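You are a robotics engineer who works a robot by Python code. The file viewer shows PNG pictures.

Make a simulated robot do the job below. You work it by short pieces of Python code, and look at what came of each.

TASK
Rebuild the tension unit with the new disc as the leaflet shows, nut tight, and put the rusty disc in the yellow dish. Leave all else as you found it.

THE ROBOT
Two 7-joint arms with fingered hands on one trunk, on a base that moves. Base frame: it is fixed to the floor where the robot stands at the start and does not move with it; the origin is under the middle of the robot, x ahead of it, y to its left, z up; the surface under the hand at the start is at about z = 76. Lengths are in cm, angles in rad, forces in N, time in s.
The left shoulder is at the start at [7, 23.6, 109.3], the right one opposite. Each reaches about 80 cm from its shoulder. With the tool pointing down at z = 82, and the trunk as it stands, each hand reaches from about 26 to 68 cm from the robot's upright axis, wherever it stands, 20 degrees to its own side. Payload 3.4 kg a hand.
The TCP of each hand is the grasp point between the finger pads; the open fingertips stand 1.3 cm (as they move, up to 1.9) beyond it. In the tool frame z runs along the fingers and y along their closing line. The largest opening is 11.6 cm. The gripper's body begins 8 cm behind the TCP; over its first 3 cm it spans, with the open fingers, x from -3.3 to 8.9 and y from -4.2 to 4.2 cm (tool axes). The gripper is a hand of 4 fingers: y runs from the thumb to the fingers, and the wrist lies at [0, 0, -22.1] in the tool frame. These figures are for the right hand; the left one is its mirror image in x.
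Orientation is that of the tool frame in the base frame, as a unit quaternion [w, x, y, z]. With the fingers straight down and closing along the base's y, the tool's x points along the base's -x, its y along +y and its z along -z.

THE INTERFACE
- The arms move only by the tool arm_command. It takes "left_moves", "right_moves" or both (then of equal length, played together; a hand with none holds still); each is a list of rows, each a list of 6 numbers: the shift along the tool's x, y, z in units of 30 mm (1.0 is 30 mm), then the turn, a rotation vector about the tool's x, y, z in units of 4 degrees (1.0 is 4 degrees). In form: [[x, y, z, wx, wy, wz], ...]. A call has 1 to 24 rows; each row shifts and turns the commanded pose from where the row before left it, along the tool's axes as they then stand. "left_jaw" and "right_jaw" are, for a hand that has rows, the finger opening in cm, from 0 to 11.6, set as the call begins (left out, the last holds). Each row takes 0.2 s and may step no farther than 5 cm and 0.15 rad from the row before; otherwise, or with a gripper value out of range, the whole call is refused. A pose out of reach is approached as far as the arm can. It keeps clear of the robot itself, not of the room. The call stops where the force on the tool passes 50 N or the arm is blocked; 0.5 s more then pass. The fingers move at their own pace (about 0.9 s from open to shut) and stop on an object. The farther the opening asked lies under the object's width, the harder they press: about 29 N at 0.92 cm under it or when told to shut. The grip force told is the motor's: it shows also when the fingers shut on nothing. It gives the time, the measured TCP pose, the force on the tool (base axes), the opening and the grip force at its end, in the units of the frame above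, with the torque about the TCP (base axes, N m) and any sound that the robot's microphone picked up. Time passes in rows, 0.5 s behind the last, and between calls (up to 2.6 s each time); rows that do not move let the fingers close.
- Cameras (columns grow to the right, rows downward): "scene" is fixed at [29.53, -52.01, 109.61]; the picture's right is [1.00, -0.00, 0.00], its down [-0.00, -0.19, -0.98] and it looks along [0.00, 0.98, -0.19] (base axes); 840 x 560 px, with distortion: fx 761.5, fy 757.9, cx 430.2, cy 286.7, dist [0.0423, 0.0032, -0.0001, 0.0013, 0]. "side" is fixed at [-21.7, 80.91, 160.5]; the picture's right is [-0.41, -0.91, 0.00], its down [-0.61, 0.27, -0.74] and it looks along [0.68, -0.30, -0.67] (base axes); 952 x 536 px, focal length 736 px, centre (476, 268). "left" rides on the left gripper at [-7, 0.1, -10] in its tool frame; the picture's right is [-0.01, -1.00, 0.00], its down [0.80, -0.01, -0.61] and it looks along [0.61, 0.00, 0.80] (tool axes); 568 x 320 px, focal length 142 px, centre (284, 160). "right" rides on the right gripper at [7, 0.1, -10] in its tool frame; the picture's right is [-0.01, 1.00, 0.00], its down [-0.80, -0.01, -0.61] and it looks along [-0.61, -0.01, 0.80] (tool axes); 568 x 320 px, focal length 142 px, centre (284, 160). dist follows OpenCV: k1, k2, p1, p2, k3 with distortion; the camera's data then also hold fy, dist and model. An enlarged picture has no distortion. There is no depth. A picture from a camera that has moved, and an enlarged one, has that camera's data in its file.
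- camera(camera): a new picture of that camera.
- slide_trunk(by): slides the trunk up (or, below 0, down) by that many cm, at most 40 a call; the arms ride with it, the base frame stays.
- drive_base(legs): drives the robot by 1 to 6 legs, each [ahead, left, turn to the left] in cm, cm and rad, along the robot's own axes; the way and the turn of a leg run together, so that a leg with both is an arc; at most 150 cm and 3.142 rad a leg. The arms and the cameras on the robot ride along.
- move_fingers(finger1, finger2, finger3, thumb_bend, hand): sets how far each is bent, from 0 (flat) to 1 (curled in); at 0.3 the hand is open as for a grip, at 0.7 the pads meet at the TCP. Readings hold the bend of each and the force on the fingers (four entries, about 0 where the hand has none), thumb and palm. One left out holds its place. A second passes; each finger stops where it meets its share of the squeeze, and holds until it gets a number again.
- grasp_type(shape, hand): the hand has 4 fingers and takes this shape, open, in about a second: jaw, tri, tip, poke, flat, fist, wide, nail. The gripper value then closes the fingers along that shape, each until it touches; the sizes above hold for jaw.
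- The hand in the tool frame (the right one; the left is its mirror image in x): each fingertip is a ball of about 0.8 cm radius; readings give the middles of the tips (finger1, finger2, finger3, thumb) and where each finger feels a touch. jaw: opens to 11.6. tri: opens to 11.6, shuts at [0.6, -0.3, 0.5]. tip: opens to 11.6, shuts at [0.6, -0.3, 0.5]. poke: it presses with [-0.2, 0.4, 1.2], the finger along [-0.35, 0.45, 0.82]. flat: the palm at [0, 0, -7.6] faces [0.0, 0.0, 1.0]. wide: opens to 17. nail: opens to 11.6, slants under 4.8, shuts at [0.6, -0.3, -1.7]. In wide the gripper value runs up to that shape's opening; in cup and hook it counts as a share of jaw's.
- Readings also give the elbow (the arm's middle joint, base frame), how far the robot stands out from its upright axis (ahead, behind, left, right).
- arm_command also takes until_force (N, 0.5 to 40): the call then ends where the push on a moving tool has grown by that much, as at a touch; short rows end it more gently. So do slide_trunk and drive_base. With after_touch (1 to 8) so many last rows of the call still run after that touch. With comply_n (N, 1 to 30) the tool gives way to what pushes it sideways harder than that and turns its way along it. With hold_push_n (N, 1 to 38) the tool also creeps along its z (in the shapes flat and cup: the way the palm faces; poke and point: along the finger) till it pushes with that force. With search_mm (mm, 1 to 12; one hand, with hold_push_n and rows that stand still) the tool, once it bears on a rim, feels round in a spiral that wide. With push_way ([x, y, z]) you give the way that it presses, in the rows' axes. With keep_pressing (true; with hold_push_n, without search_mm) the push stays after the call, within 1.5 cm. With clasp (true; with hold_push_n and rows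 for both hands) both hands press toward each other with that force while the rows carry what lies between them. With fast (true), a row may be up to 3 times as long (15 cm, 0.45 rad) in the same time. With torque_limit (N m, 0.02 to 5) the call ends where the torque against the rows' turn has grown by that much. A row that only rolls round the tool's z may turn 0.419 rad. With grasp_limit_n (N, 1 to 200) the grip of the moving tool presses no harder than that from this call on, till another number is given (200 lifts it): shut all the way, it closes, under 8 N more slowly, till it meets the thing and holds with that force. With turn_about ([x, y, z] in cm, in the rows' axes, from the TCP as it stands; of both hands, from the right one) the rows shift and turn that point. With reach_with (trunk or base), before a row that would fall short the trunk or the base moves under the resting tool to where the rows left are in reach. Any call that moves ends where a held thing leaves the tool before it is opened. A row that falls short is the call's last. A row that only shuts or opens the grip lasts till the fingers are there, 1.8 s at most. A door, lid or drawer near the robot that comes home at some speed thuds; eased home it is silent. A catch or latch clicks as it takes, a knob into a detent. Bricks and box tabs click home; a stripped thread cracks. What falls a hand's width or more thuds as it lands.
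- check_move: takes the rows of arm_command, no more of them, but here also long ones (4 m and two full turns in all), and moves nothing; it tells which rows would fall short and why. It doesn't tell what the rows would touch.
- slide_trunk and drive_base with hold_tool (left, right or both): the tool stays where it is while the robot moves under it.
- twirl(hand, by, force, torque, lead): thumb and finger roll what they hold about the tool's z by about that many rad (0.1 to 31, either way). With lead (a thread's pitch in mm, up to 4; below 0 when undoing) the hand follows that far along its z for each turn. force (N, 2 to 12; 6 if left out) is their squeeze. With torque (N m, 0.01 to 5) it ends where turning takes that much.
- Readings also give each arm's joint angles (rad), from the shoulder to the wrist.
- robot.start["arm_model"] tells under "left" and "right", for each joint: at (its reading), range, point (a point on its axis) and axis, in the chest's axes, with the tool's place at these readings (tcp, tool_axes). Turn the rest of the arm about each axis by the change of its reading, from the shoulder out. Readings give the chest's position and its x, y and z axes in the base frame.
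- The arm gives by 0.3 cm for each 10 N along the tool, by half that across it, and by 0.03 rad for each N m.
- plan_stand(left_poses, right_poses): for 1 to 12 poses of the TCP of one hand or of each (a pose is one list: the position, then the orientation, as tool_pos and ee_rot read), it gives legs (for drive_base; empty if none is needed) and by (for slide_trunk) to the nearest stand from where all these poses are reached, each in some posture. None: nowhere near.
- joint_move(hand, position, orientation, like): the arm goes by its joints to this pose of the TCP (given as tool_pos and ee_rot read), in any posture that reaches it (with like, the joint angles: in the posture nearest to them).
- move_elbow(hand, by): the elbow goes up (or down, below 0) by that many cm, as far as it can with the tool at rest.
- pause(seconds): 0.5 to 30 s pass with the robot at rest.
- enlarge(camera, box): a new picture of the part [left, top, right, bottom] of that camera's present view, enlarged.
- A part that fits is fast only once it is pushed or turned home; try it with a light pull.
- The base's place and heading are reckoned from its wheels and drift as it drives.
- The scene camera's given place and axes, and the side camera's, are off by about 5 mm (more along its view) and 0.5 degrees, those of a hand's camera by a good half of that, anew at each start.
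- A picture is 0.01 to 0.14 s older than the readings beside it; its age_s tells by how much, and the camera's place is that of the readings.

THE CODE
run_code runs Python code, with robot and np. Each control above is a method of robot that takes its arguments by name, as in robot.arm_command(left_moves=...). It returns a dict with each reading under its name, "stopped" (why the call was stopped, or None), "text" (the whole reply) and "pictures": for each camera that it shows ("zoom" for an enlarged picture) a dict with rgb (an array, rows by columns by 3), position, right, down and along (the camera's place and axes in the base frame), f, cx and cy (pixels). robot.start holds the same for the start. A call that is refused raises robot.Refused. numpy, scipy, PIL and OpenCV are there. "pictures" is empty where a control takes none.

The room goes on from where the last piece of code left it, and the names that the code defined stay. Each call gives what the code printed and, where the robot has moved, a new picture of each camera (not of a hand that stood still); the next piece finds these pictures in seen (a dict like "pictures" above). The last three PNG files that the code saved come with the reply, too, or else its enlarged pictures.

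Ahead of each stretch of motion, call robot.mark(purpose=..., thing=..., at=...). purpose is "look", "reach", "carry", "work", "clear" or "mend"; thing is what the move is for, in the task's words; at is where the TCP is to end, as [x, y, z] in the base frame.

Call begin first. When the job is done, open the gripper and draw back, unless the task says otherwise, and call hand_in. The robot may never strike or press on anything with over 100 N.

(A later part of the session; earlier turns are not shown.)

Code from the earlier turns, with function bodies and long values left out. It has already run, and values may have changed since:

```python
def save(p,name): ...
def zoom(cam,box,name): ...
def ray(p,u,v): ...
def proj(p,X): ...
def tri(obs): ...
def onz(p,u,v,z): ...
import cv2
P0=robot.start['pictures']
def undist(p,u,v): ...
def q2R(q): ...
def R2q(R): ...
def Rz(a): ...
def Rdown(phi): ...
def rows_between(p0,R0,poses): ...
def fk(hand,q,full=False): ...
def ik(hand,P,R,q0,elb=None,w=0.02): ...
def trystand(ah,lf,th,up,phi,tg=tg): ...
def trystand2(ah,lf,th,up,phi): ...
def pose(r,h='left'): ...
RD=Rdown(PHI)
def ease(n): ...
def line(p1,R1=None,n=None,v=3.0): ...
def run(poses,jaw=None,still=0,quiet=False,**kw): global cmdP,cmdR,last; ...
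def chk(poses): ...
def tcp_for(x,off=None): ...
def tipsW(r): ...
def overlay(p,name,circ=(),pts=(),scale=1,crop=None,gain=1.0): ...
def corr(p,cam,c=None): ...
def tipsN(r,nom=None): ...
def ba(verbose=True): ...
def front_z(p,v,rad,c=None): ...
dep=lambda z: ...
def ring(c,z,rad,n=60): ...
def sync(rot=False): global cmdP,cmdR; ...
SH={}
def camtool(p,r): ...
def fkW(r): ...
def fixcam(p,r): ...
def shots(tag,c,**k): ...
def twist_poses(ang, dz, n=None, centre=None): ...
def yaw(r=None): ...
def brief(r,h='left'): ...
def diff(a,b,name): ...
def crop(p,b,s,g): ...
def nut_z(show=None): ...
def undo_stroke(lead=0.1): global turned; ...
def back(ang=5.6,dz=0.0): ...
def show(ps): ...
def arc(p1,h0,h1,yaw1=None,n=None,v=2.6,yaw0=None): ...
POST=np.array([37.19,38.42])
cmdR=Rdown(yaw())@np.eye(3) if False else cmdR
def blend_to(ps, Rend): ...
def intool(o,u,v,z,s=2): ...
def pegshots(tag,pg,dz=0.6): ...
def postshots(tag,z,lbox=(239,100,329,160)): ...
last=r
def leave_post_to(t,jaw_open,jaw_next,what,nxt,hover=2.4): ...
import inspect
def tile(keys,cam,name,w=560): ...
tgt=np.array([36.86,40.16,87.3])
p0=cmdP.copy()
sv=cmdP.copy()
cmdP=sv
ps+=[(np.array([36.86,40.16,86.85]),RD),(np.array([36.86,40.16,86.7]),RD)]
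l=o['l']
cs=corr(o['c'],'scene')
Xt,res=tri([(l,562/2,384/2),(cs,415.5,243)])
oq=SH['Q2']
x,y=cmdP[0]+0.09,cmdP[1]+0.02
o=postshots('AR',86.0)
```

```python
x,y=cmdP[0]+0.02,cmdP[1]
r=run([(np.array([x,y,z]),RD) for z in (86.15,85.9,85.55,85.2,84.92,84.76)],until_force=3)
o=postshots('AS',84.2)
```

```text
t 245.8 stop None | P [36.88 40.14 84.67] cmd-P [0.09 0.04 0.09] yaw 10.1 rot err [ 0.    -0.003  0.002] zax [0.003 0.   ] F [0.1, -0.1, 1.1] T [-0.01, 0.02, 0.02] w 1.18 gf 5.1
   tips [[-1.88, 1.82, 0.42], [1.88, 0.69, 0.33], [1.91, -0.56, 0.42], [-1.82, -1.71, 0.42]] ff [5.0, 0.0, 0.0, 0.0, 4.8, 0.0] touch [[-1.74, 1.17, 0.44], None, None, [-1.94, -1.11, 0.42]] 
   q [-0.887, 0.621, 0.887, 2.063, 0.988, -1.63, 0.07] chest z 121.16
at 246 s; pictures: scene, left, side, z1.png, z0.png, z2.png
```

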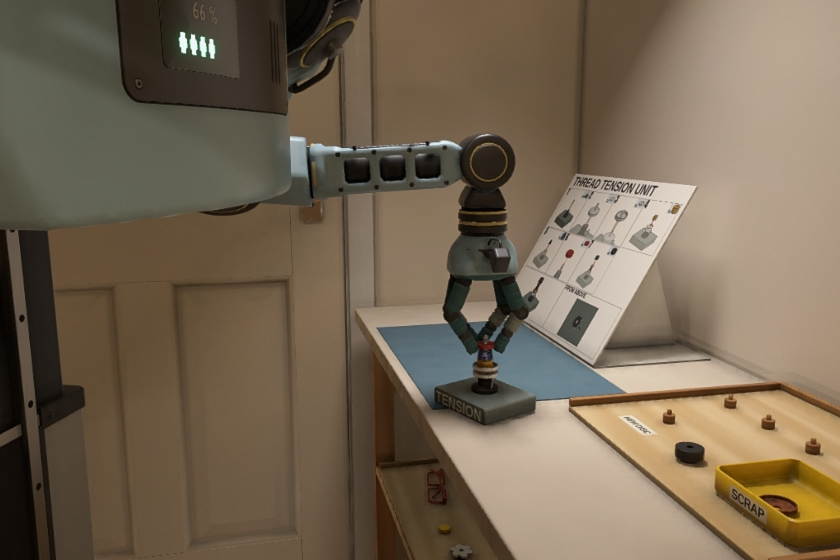

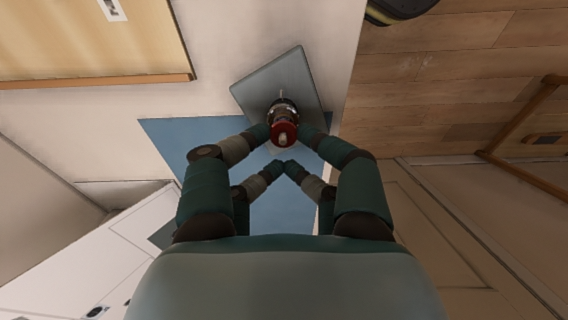

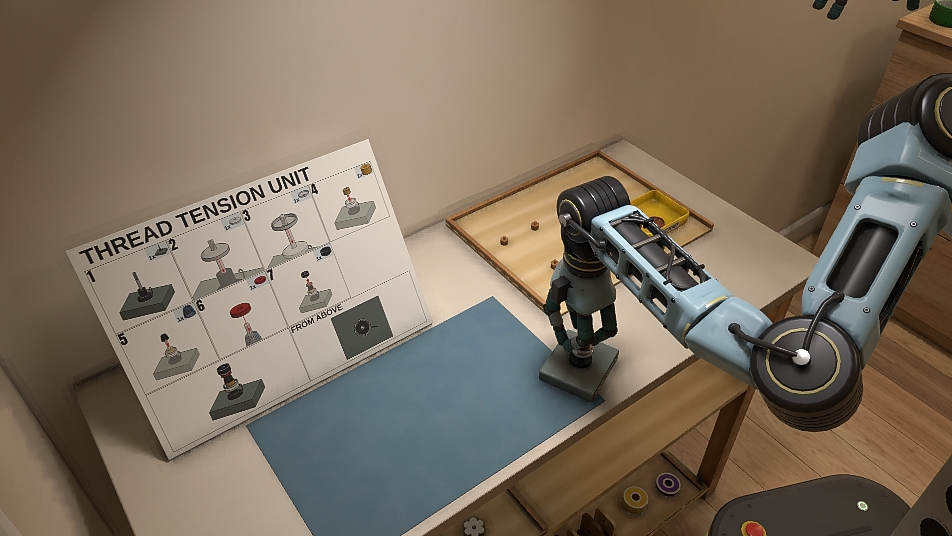

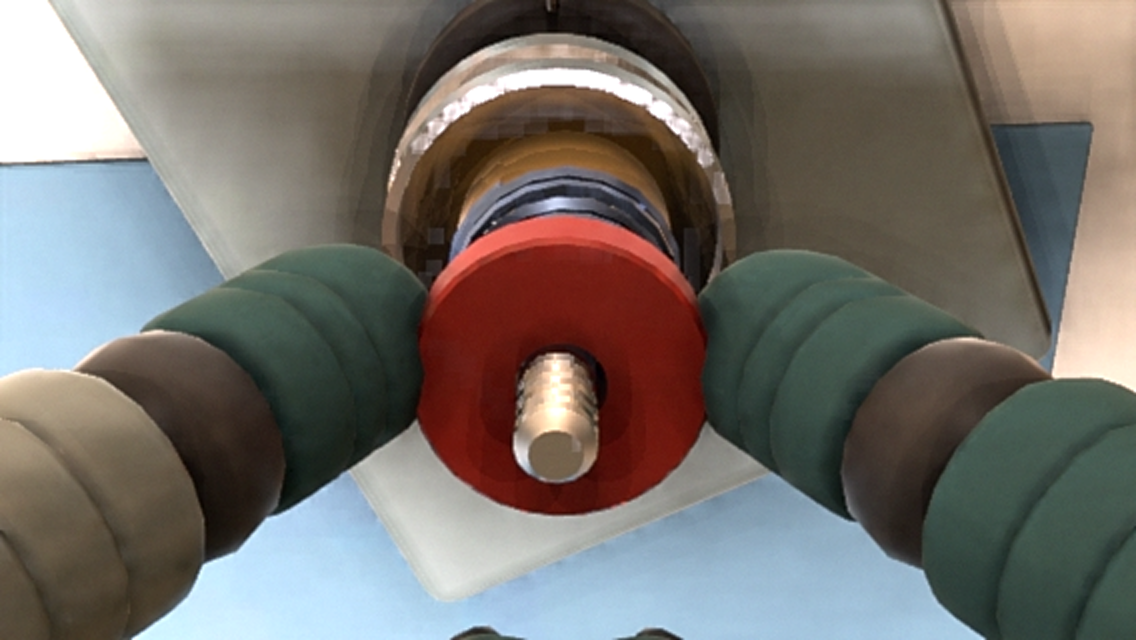

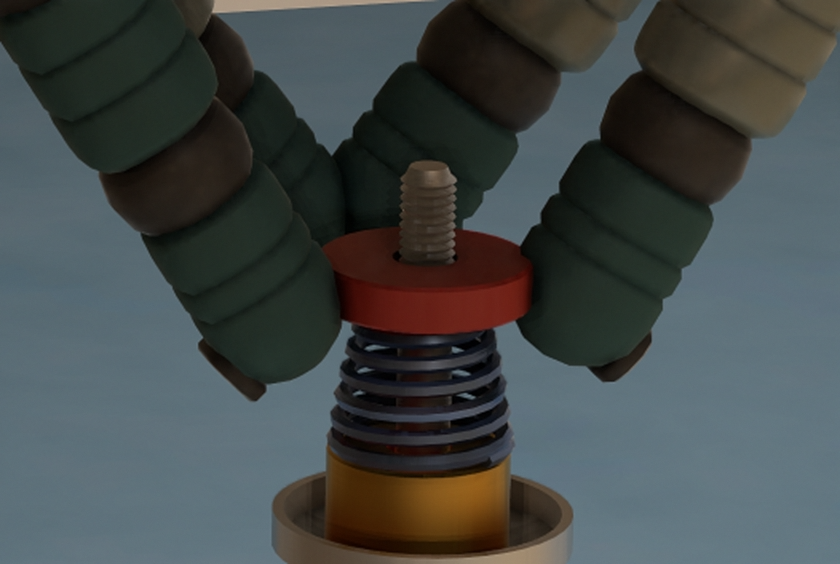

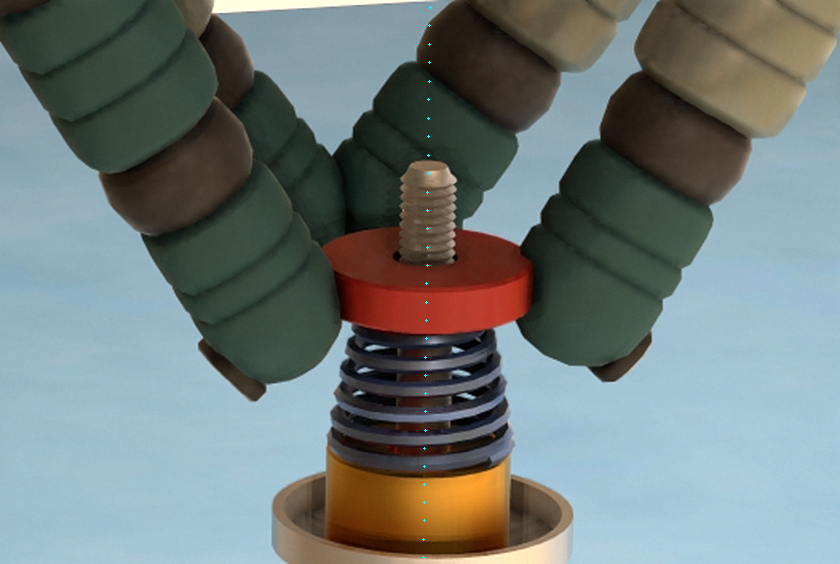

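```python
for k in ['D','E','F','H','J','K','L','M0','M','N']:
    s=SH[k].get('state'); 
    if s: print(k,s['clock'],s['left_tool_pos'],round(yaw(s)),s['left_grip_width'],s['left_grip_force'],s['left_fingertips'],list(SH[k].keys()))
tile(['E','F','H','J','K','L','M0','M','N'],'l','z2.png'); tile(['E','F','H','J','K','L','M0','M','N'],'c','z3.png')
p=zoom('scene',[662,430,718,475],'z0.png'); overlay(corr(p,'scene'),'z1.png',pts=ring([56.56,21.43],77.96,1.41),gain=2.2)
```

```text
D 11.6 [37.23, 38.28, 87.86] 10 1.72 0.0 [[-1.95, 1.16, 0.26], [1.93, 1.27, 0.43], [1.85, -1.28, 0.27], [-1.82, -1.49, 0.34]] ['state', 'l', 'c', 's']
E 13.0 [37.23, 38.21, 85.9] 10 2.81 0.0 [[-1.87, 2.32, 0.55], [1.87, 2.23, 0.5], [1.89, -2.2, 0.51], [-1.9, -2.23, 0.49]] ['state', 'l', 'c', 's']
F 14.6 [37.2, 38.47, 85.71] 10 0.0 6.9 [[-1.93, 0.74, 0.46], [1.91, 0.62, 0.36], [1.87, -0.62, 0.35], [-1.89, -0.58, 0.43]] ['state', 'l', 'c', 's']
H 24.1 [37.26, 38.34, 85.85] -150 3.01 0.0 [[-1.9, 2.25, 0.38], [1.98, 2.18, 0.55], [1.89, -2.26, 0.29], [-1.93, -2.24, 0.29]] ['state', 'l', 'c', 's']
J 77.6 [37.29, 38.69, 86.32] -151 3.04 0.0 [[-1.92, 2.24, 0.38], [1.93, 2.34, 0.32], [1.94, -2.3, 0.42], [-1.8, -2.21, 0.43]] ['state', 'l', 'c', 's']
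K 81.2 [37.15, 38.34, 88.49] -151 0.14 9.9 [[-1.83, 0.59, 0.36], [1.95, 0.53, 0.29], [1.93, -0.5, 0.42], [-1.88, -0.58, 0.3]] ['state', 'l', 'c', 's']
L 85.5 [56.53, 21.34, 78.13] -70 0.13 9.9 [[-1.83, 0.59, 0.36], [1.95, 0.53, 0.29], [1.93, -0.5, 0.42], [-1.88, -0.58, 0.3]] ['state', 'l', 'c', 's']
M0 85.5 [56.53, 21.34, 78.13] -70 0.13 9.9 [[-1.83, 0.59, 0.36], [1.95, 0.53, 0.29], [1.93, -0.5, 0.42], [-1.88, -0.58, 0.3]] ['state', 'l', 'c', 's']
M 86.8 [56.56, 21.43, 78.15] -70 0.13 10.2 [[-1.83, 0.59, 0.36], [1.95, 0.53, 0.29], [1.93, -0.5, 0.42], [-1.88, -0.58, 0.3]] ['state', 'l', 'c']
N 92.1 [36.74, 40.25, 87.39] 10 3.45 0.3 [[-1.85, 2.54, 0.4], [1.87, 2.51, 0.38], [1.9, -2.47, 0.51], [-1.92, -2.38, 0.42]] ['state', 'l', 'c', 's']
at 246 s; pictures: z3.png, z0.png, z1.png
```

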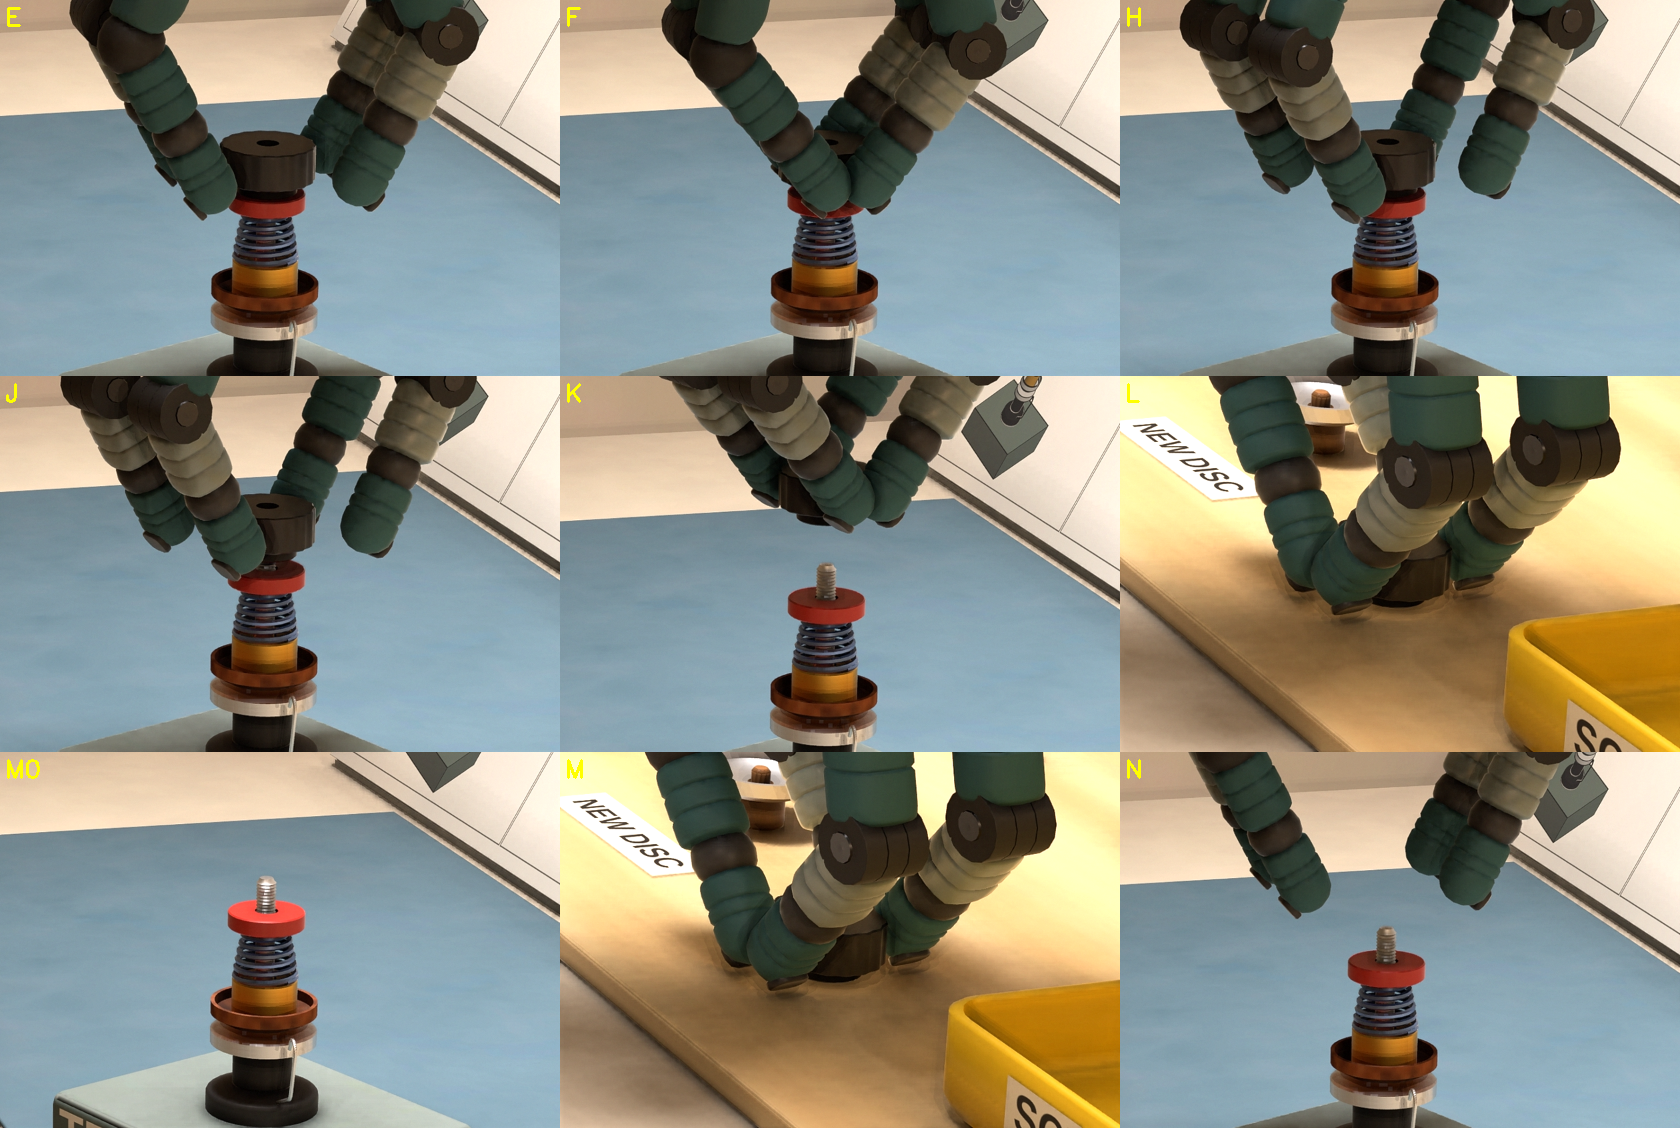

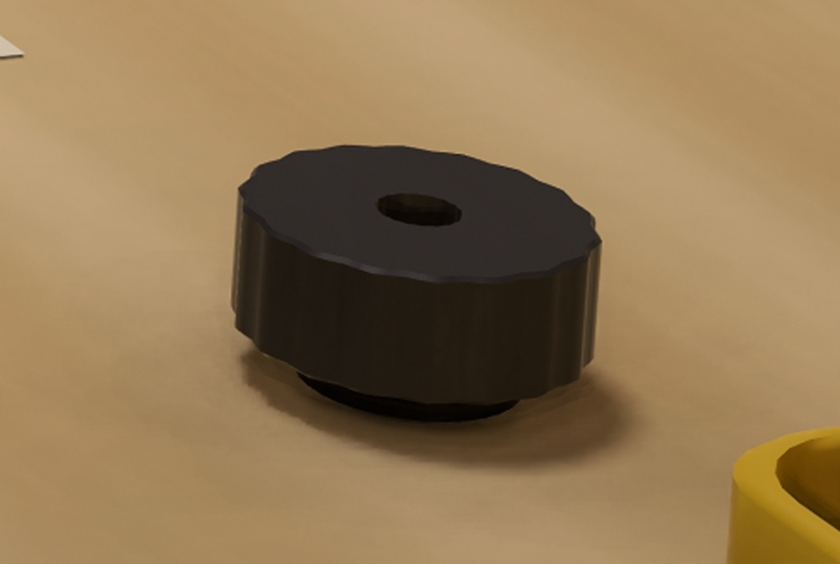

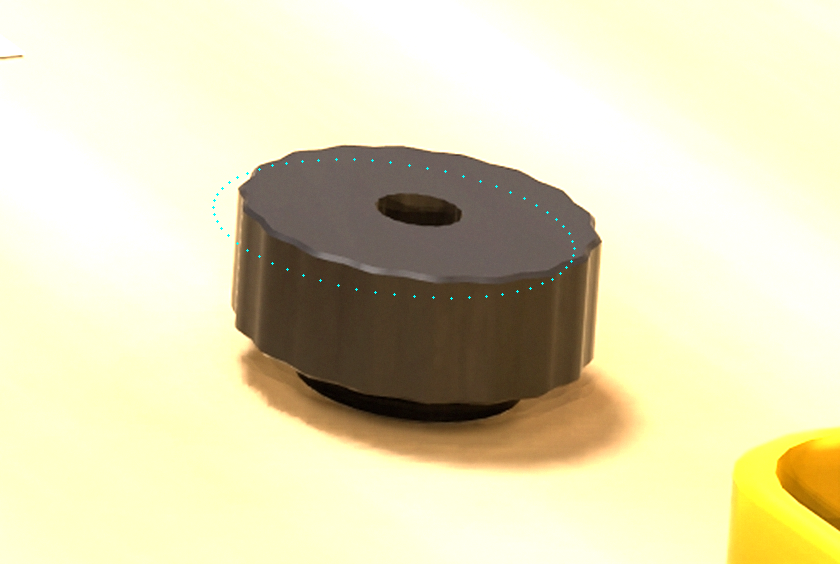

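View z2.png

```text
The path z2.png is not an absolute path, it should start with `/`. Maybe you meant /z2.png?
```

```python
tile(['E','F','H','J','K','L','M0','M','N'],'l','z2.png')
sv=(cmdP.copy(),cmdR.copy())
up=line([cmdP[0],cmdP[1],86.9],n=3)
cmdP=up[-1][0].copy()
tn=np.array([56.65,21.45,78.2])
ps=blend_to(arc(tn+[0,0,2.4],4,6,yaw1=90),Rdown(90) if abs(np.degrees(np.arctan2(Rdown(10)[1,1],Rdown(10)[0,1]))-10)<1 else Rdown(np.radians(90)))
show(ps); print(np.round(ps[-1][1],2))
cmdP,cmdR=sv
chk(up+ps+[(tn,ps[-1][1])])
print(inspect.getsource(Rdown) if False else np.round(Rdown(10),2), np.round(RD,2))
```

```text
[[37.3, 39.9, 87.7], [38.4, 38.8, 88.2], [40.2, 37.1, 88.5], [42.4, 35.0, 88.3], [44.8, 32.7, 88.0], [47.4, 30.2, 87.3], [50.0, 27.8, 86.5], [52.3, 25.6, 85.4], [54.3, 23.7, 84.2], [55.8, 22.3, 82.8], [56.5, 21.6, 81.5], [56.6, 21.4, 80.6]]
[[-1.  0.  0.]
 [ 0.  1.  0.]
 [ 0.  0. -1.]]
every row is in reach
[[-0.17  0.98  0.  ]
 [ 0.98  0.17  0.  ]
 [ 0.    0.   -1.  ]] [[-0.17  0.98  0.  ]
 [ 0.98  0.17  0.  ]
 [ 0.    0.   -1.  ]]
at 246 s; pictures: scene, side, z2.png
```

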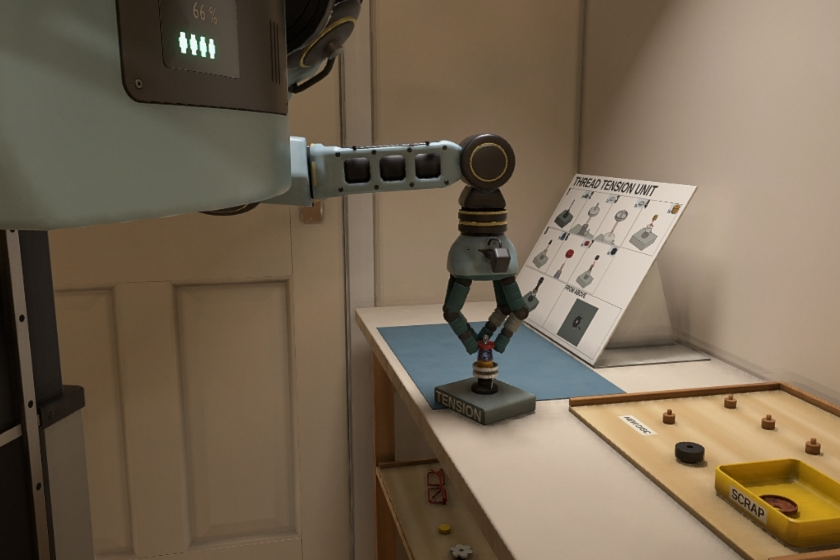

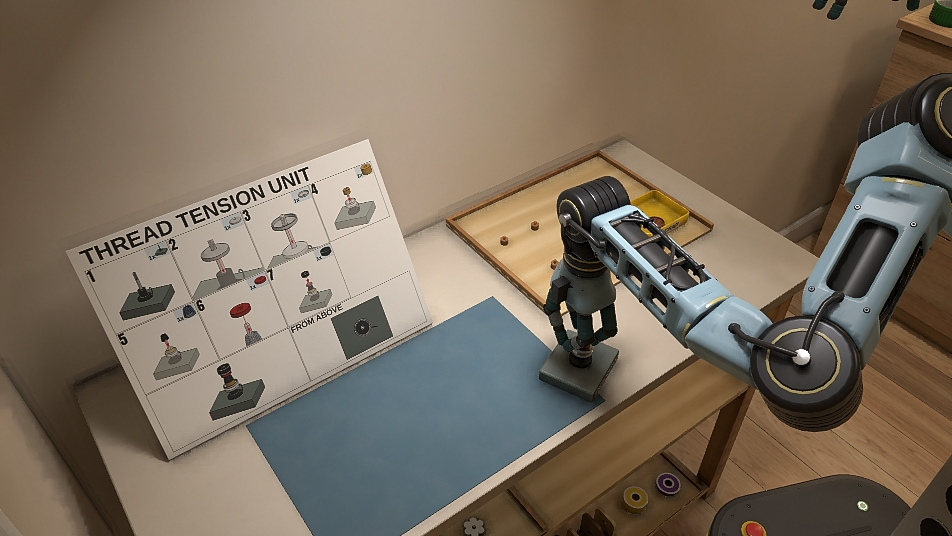

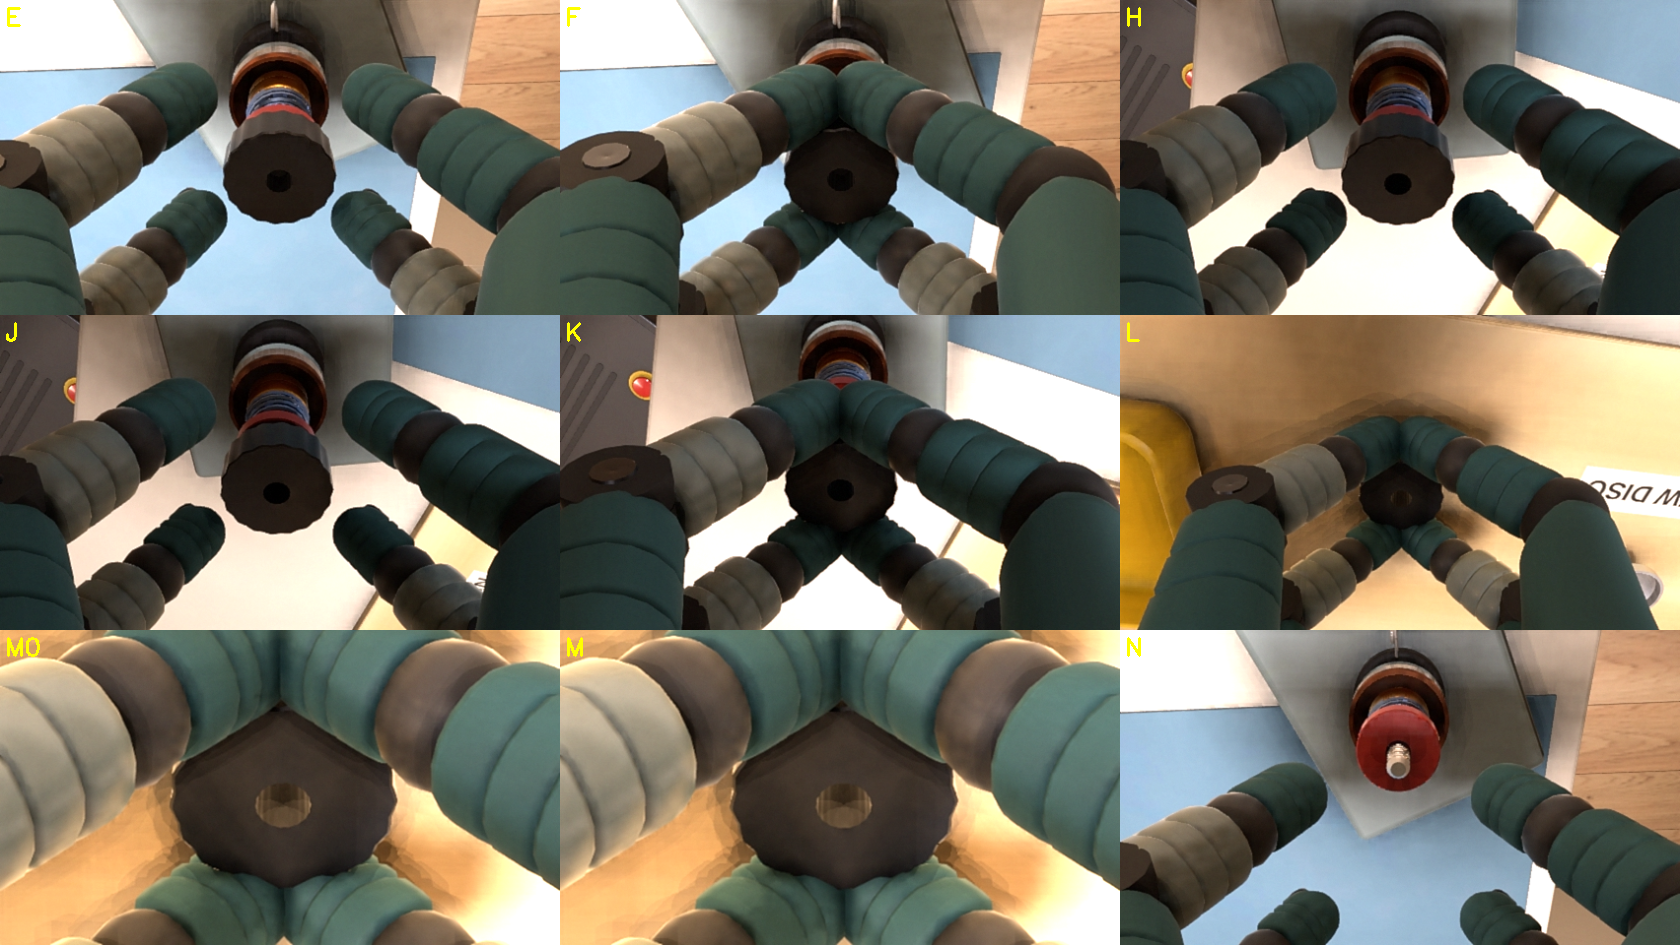

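```python
robot.mark(purpose="clear",thing="red washer",at=[float(cmdP[0]),float(cmdP[1]),87.0])
r=run([(cmdP,cmdR)]*3+line([cmdP[0],cmdP[1],87.0],n=3),jaw=3.1)
SH['after washer']=zoom('scene',[455,325,515,395],'z3.png')
tn=np.array([56.65,21.45,78.2]); R90=Rdown(90)
robot.mark(purpose="reach",thing="nut",at=[float(v) for v in tn])
ps=blend_to(arc(tn+[0,0,2.4],4,6,yaw1=90,n=13),R90)
ps+=[(tn+[0,0,2.4*(1-k)],R90) for k in (0.26,0.54,0.78,0.94,1.0)]
show(ps)
r=run(ps,jaw=3.1)
def nutshots(tag,c,lbox=(234,115,334,180),half=(34,28)):
    o={'state':last}
    o['l']=fixcam(zoom('left',list(lbox),'z0.png'),last); 
    u,v=proj(corr(P0['scene'],'scene'),c); u+= (u-430)*0.0423*(((u-430)/761)**2+((v-287)/758)**2)
    o['c']=zoom('scene',[int(u-half[0]),int(v-half[1]),int(u+half[0]),int(v+half[1])],'z0.png')
    SH[tag]=o; return o
o=nutshots('AT',[56.6,21.45,78.0])
P,R=pose(last)
overlay(SH['after washer'],'z3.png',gain=1.7)
overlay(o['l'],'z1.png',scale=2,gain=2.0,pts=ring(P,77.96+0.1,1.41)+ring(P,77.96+0.1,0.33,16))
overlay(o['c'],'z2.png',gain=1.7)
```

```text
t 248.2 stop None | P [36.78 40.19 86.84] cmd-P [ 0.19 -0.01  0.16] yaw 10.1 rot err [ 0.    -0.003  0.002] zax [0.003 0.   ] F [-0.2, 0.3, -0.3] T [-0.02, -0.01, -0.01] w 3.19 gf 0.1
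   tips [[-1.9, 2.44, 0.44], [1.79, 2.28, 0.56], [1.85, -2.31, 0.31], [-1.83, -2.37, 0.5]] ff [0.1, 0.0, 0.0, 0.0, 0.0, 0.1] touch None 
   q [-0.892, 0.628, 0.948, 2.098, 1.023, -1.691, 0.077] chest z 121.15
[[37.2, 39.9, 87.7], [38.2, 39.0, 88.3], [39.7, 37.5, 88.5], [41.7, 35.7, 88.5], [43.9, 33.6, 88.2], [46.2, 31.4, 87.7], [48.6, 29.1, 87.0], [50.9, 26.9, 86.1], [53.0, 24.9, 85.1], [54.7, 23.3, 83.9], [55.9, 22.1, 82.6], [56.5, 21.6, 81.4], [56.6, 21.4, 80.6], [56.6, 21.4, 80.0], [56.6, 21.4, 79.3], [56.6, 21.4, 78.7], [56.6, 21.4, 78.3], [56.6, 21.4, 78.2]]
t 252.0 stop None | P [56.56 21.29 78.26] cmd-P [ 0.09  0.16 -0.06] yaw 89.9 rot err [ 0.     0.    -0.002] zax [0. 0.] F [-0.2, 0.8, -0.3] T [0.03, 0.02, 0.0] w 3.19 gf 0.1
   tips [[-1.9, 2.44, 0.44], [1.79, 2.28, 0.56], [1.88, -2.32, 0.43], [-1.83, -2.37, 0.5]] ff [0.0, 1.2, 0.1, 0.0, 0.0, 0.1] touch [None, [1.91, 2.46, 1.44], None, None] 
   q [0.133, 0.665, -0.147, 1.63, 0.675, -1.656, 1.899] chest z 121.25
at 252 s; pictures: scene, left, side, z3.png, z1.png, z2.png
```

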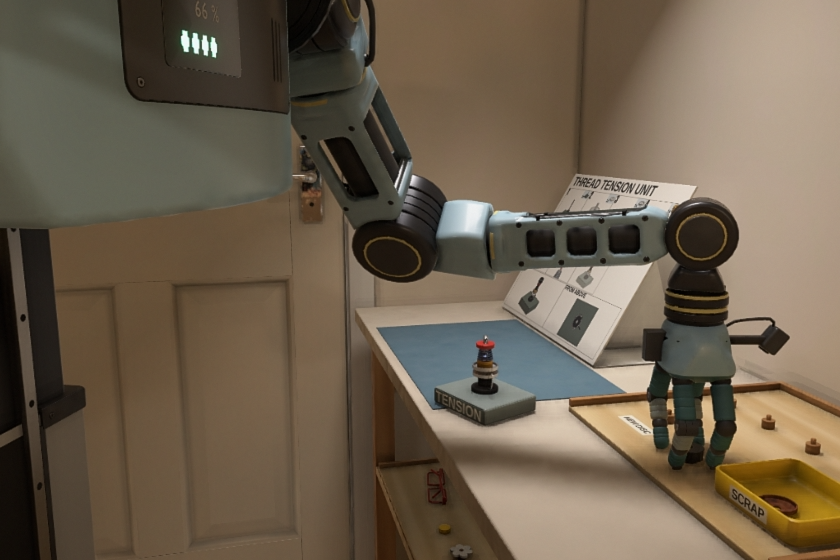

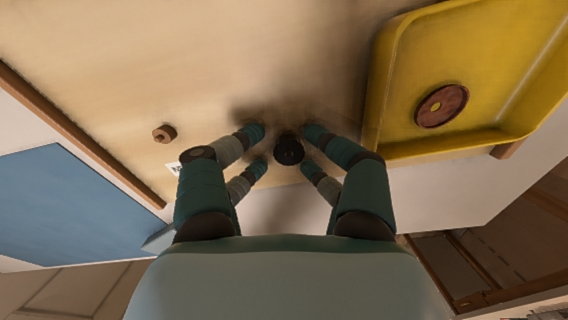

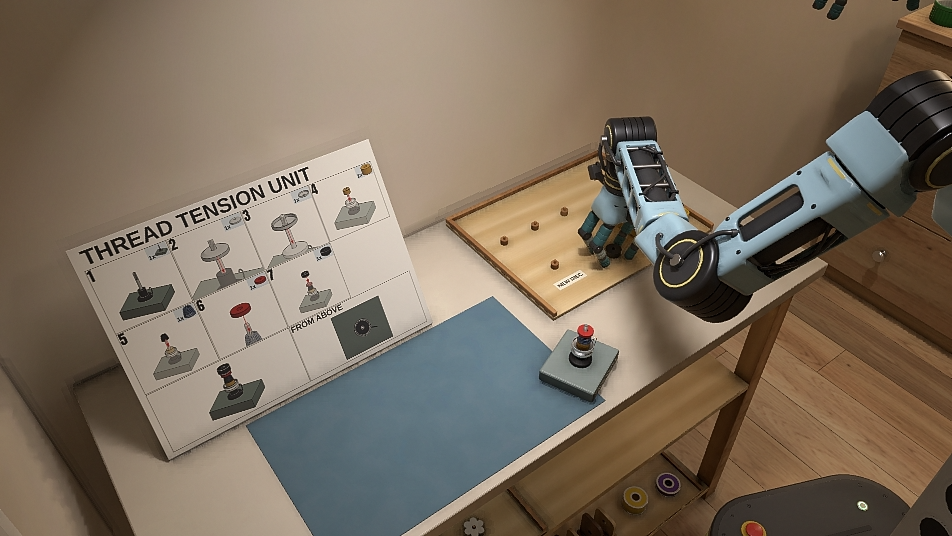

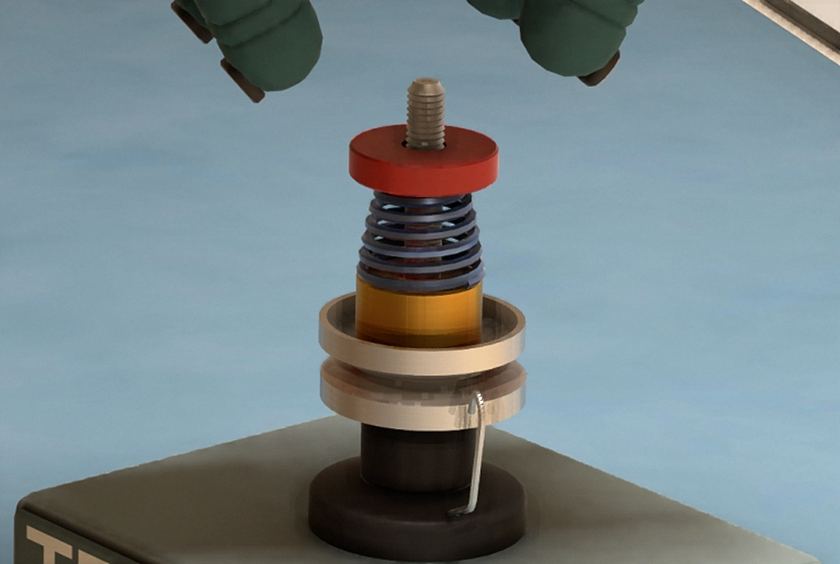

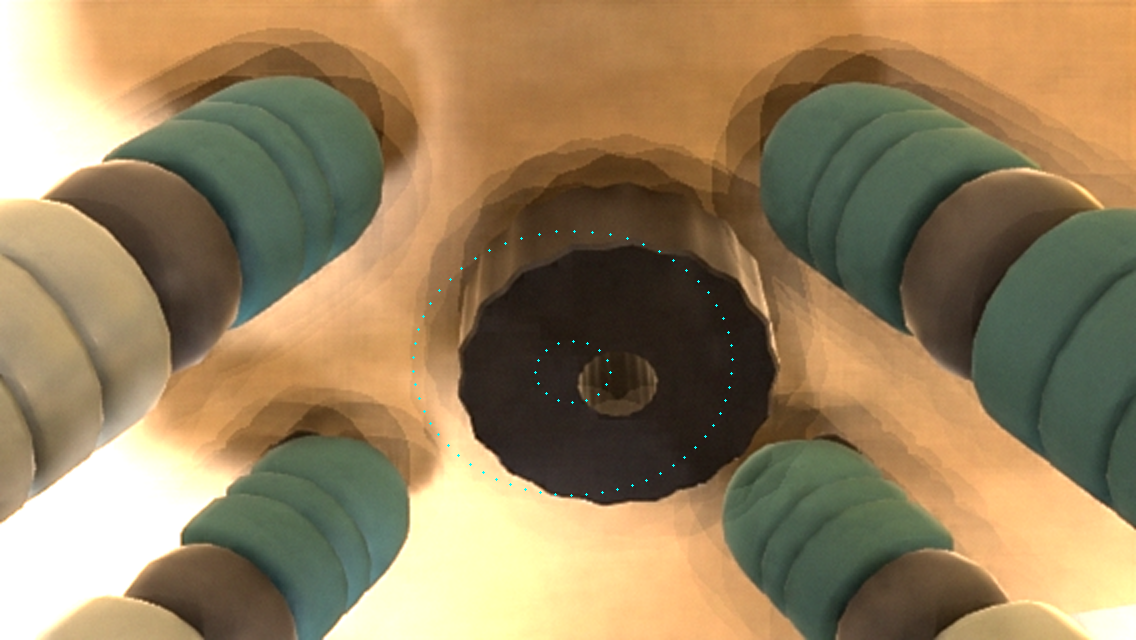

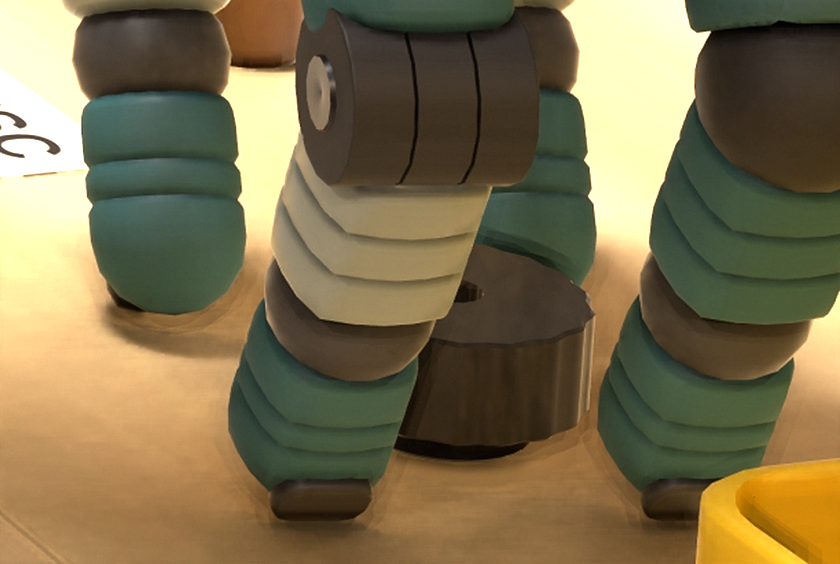

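```python
t=cmdP+np.array([-0.14,-0.52,0.02])
robot.mark(purpose="reach",thing="nut",at=[float(v) for v in t])
r=run([(cmdP+np.array([-0.07,-0.26,0.08]),R90),(t,R90)])
o=nutshots('AU',[56.6,21.45,78.0])
P,R=pose(last)
overlay(o['l'],'z1.png',scale=2,gain=2.0,pts=ring(P,P[2]-0.2,1.41)+ring(P,P[2]-0.2,0.33,16))
l=o['l']; g=cv2.GaussianBlur(l['rgb'].astype(float).sum(2),(0,0),2)
print(g.shape)
```

```text
t 252.9 stop None | P [56.44 20.83 78.17] cmd-P [0.07 0.1  0.05] yaw 89.9 rot err [ 0.     0.    -0.002] zax [0. 0.] F [0.0, 2.4, 2.9] T [0.11, 0.01, -0.01] w 3.22 gf 0.1
   tips [[-1.9, 2.44, 0.44], [1.89, 2.51, 0.51], [1.87, -2.27, 0.33], [-1.79, -2.42, 0.33]] ff [0.0, 2.5, 0.1, 0.1, 0.5, 0.0] touch [None, [1.93, 2.65, 1.38], None, [-2.37, -2.62, 1.36]] 
   q [0.136, 0.656, -0.155, 1.637, 0.667, -1.662, 1.909] chest z 121.25
(320, 568)
at 253 s; pictures: scene, left, side, z0.png, z1.png
```

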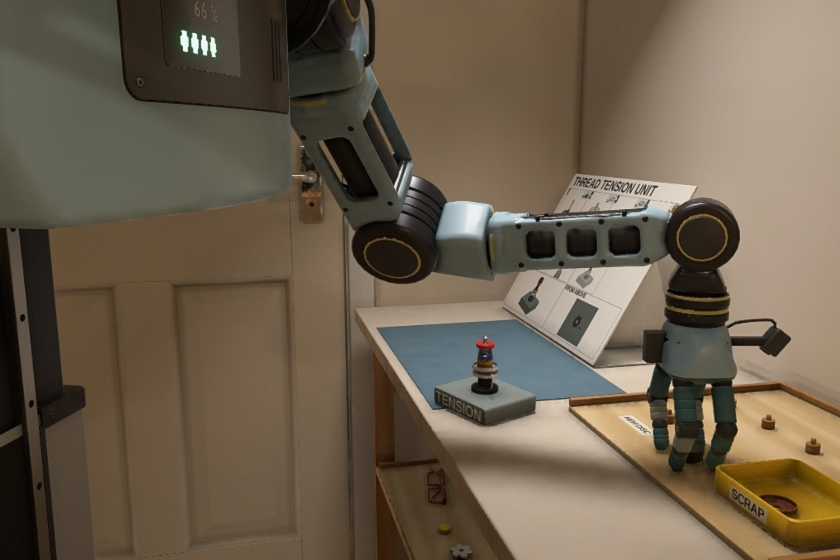

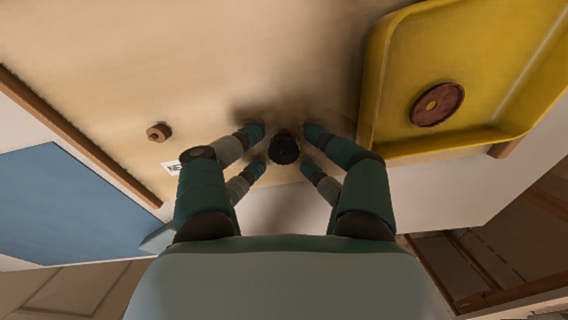

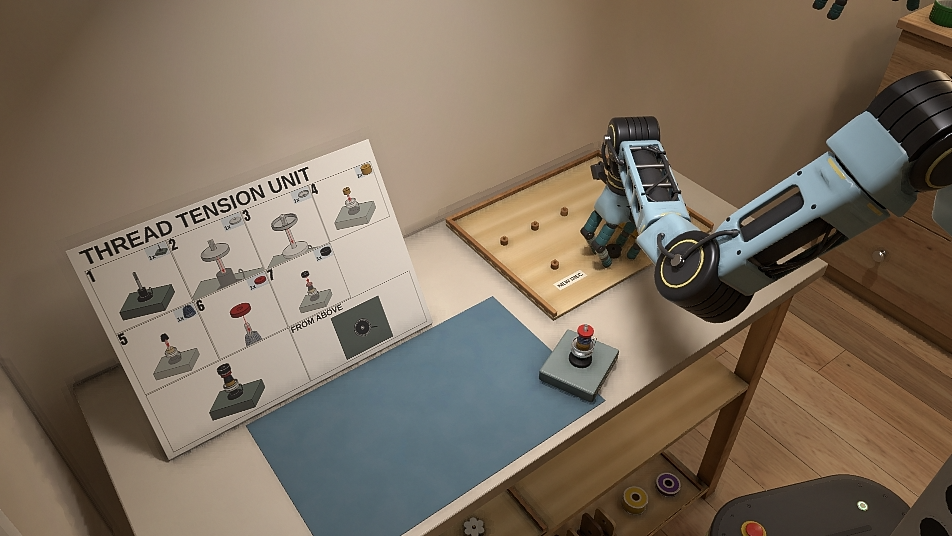

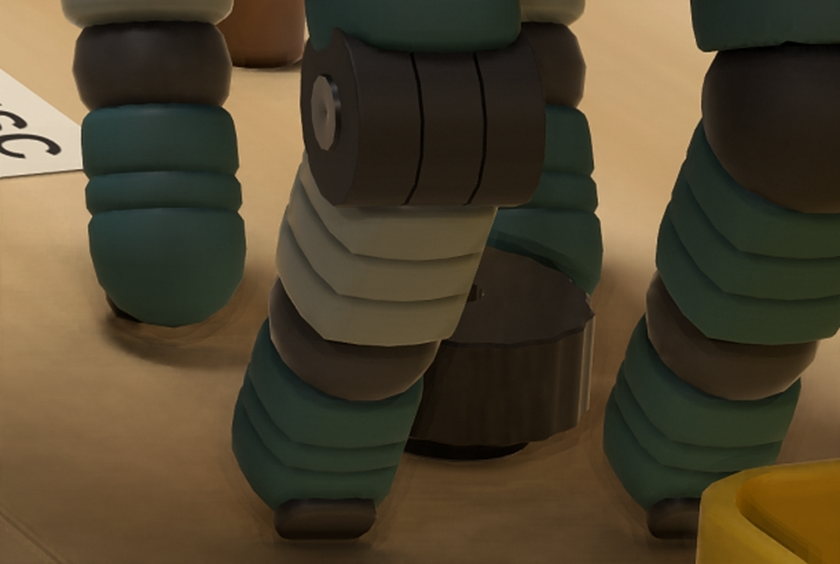

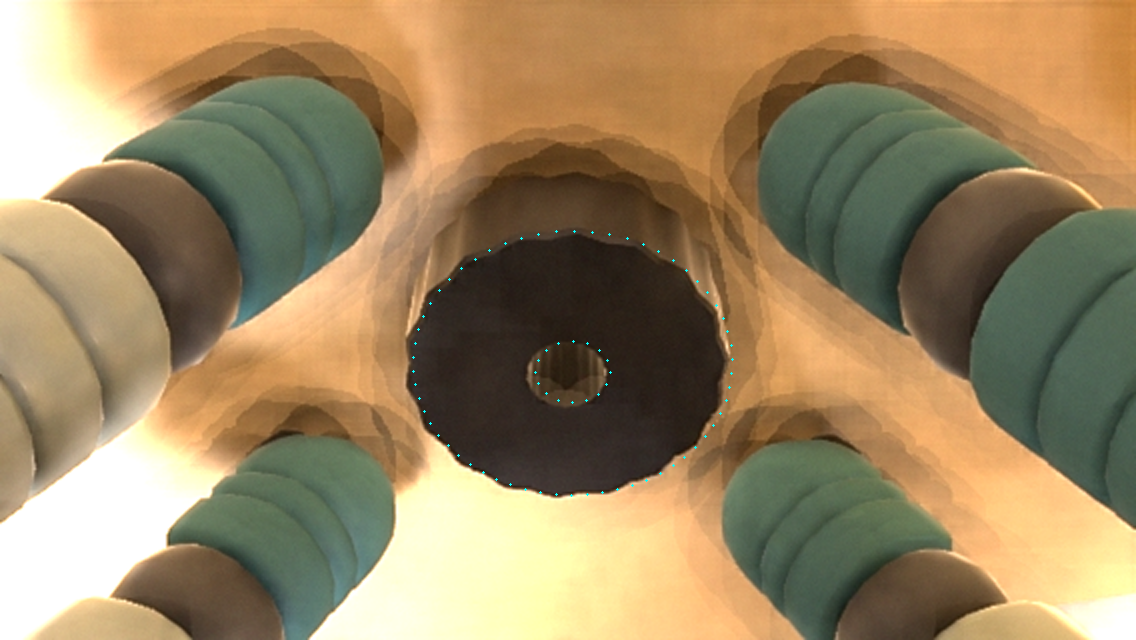

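```python
r=run([],jaw=0,still=5,grasp_limit_n=10)
o=nutshots('AV',[56.6,21.45,78.0])
P,R=pose(last)
overlay(o['l'],'z1.png',scale=2,gain=2.4,pts=ring(P,P[2]-0.2,1.41)+ring(P,P[2]-0.2,0.33,16))
overlay(o['c'],'z2.png',gain=1.8)
```

```text
t 254.6 stop None | P [56.56 20.68 78.31] cmd-P [-0.05  0.25 -0.09] yaw 89.8 rot err [-0.002 -0.008 -0.004] zax [ 0.008 -0.002] F [-0.03, 0.12, 3.89] T [-0.03, -0.07, -0.04] w 0.0 gf 0.6
   tips [[-1.85, 0.66, 0.44], [1.92, 0.98, 0.54], [1.86, -1.14, 0.5], [-1.85, -0.61, 0.65]] ff [0.0, 2.2, 0.3, 0.1, 5.7, 0.0] touch [None, [1.5, 0.9, 0.85], [1.26, -0.68, 0.49], [-1.68, -0.61, 1.17]] 
   q [0.134, 0.656, -0.152, 1.641, 0.67, -1.658, 1.909] chest z 121.38
at 255 s; pictures: scene, left, side, z0.png, z1.png, z2.png
```

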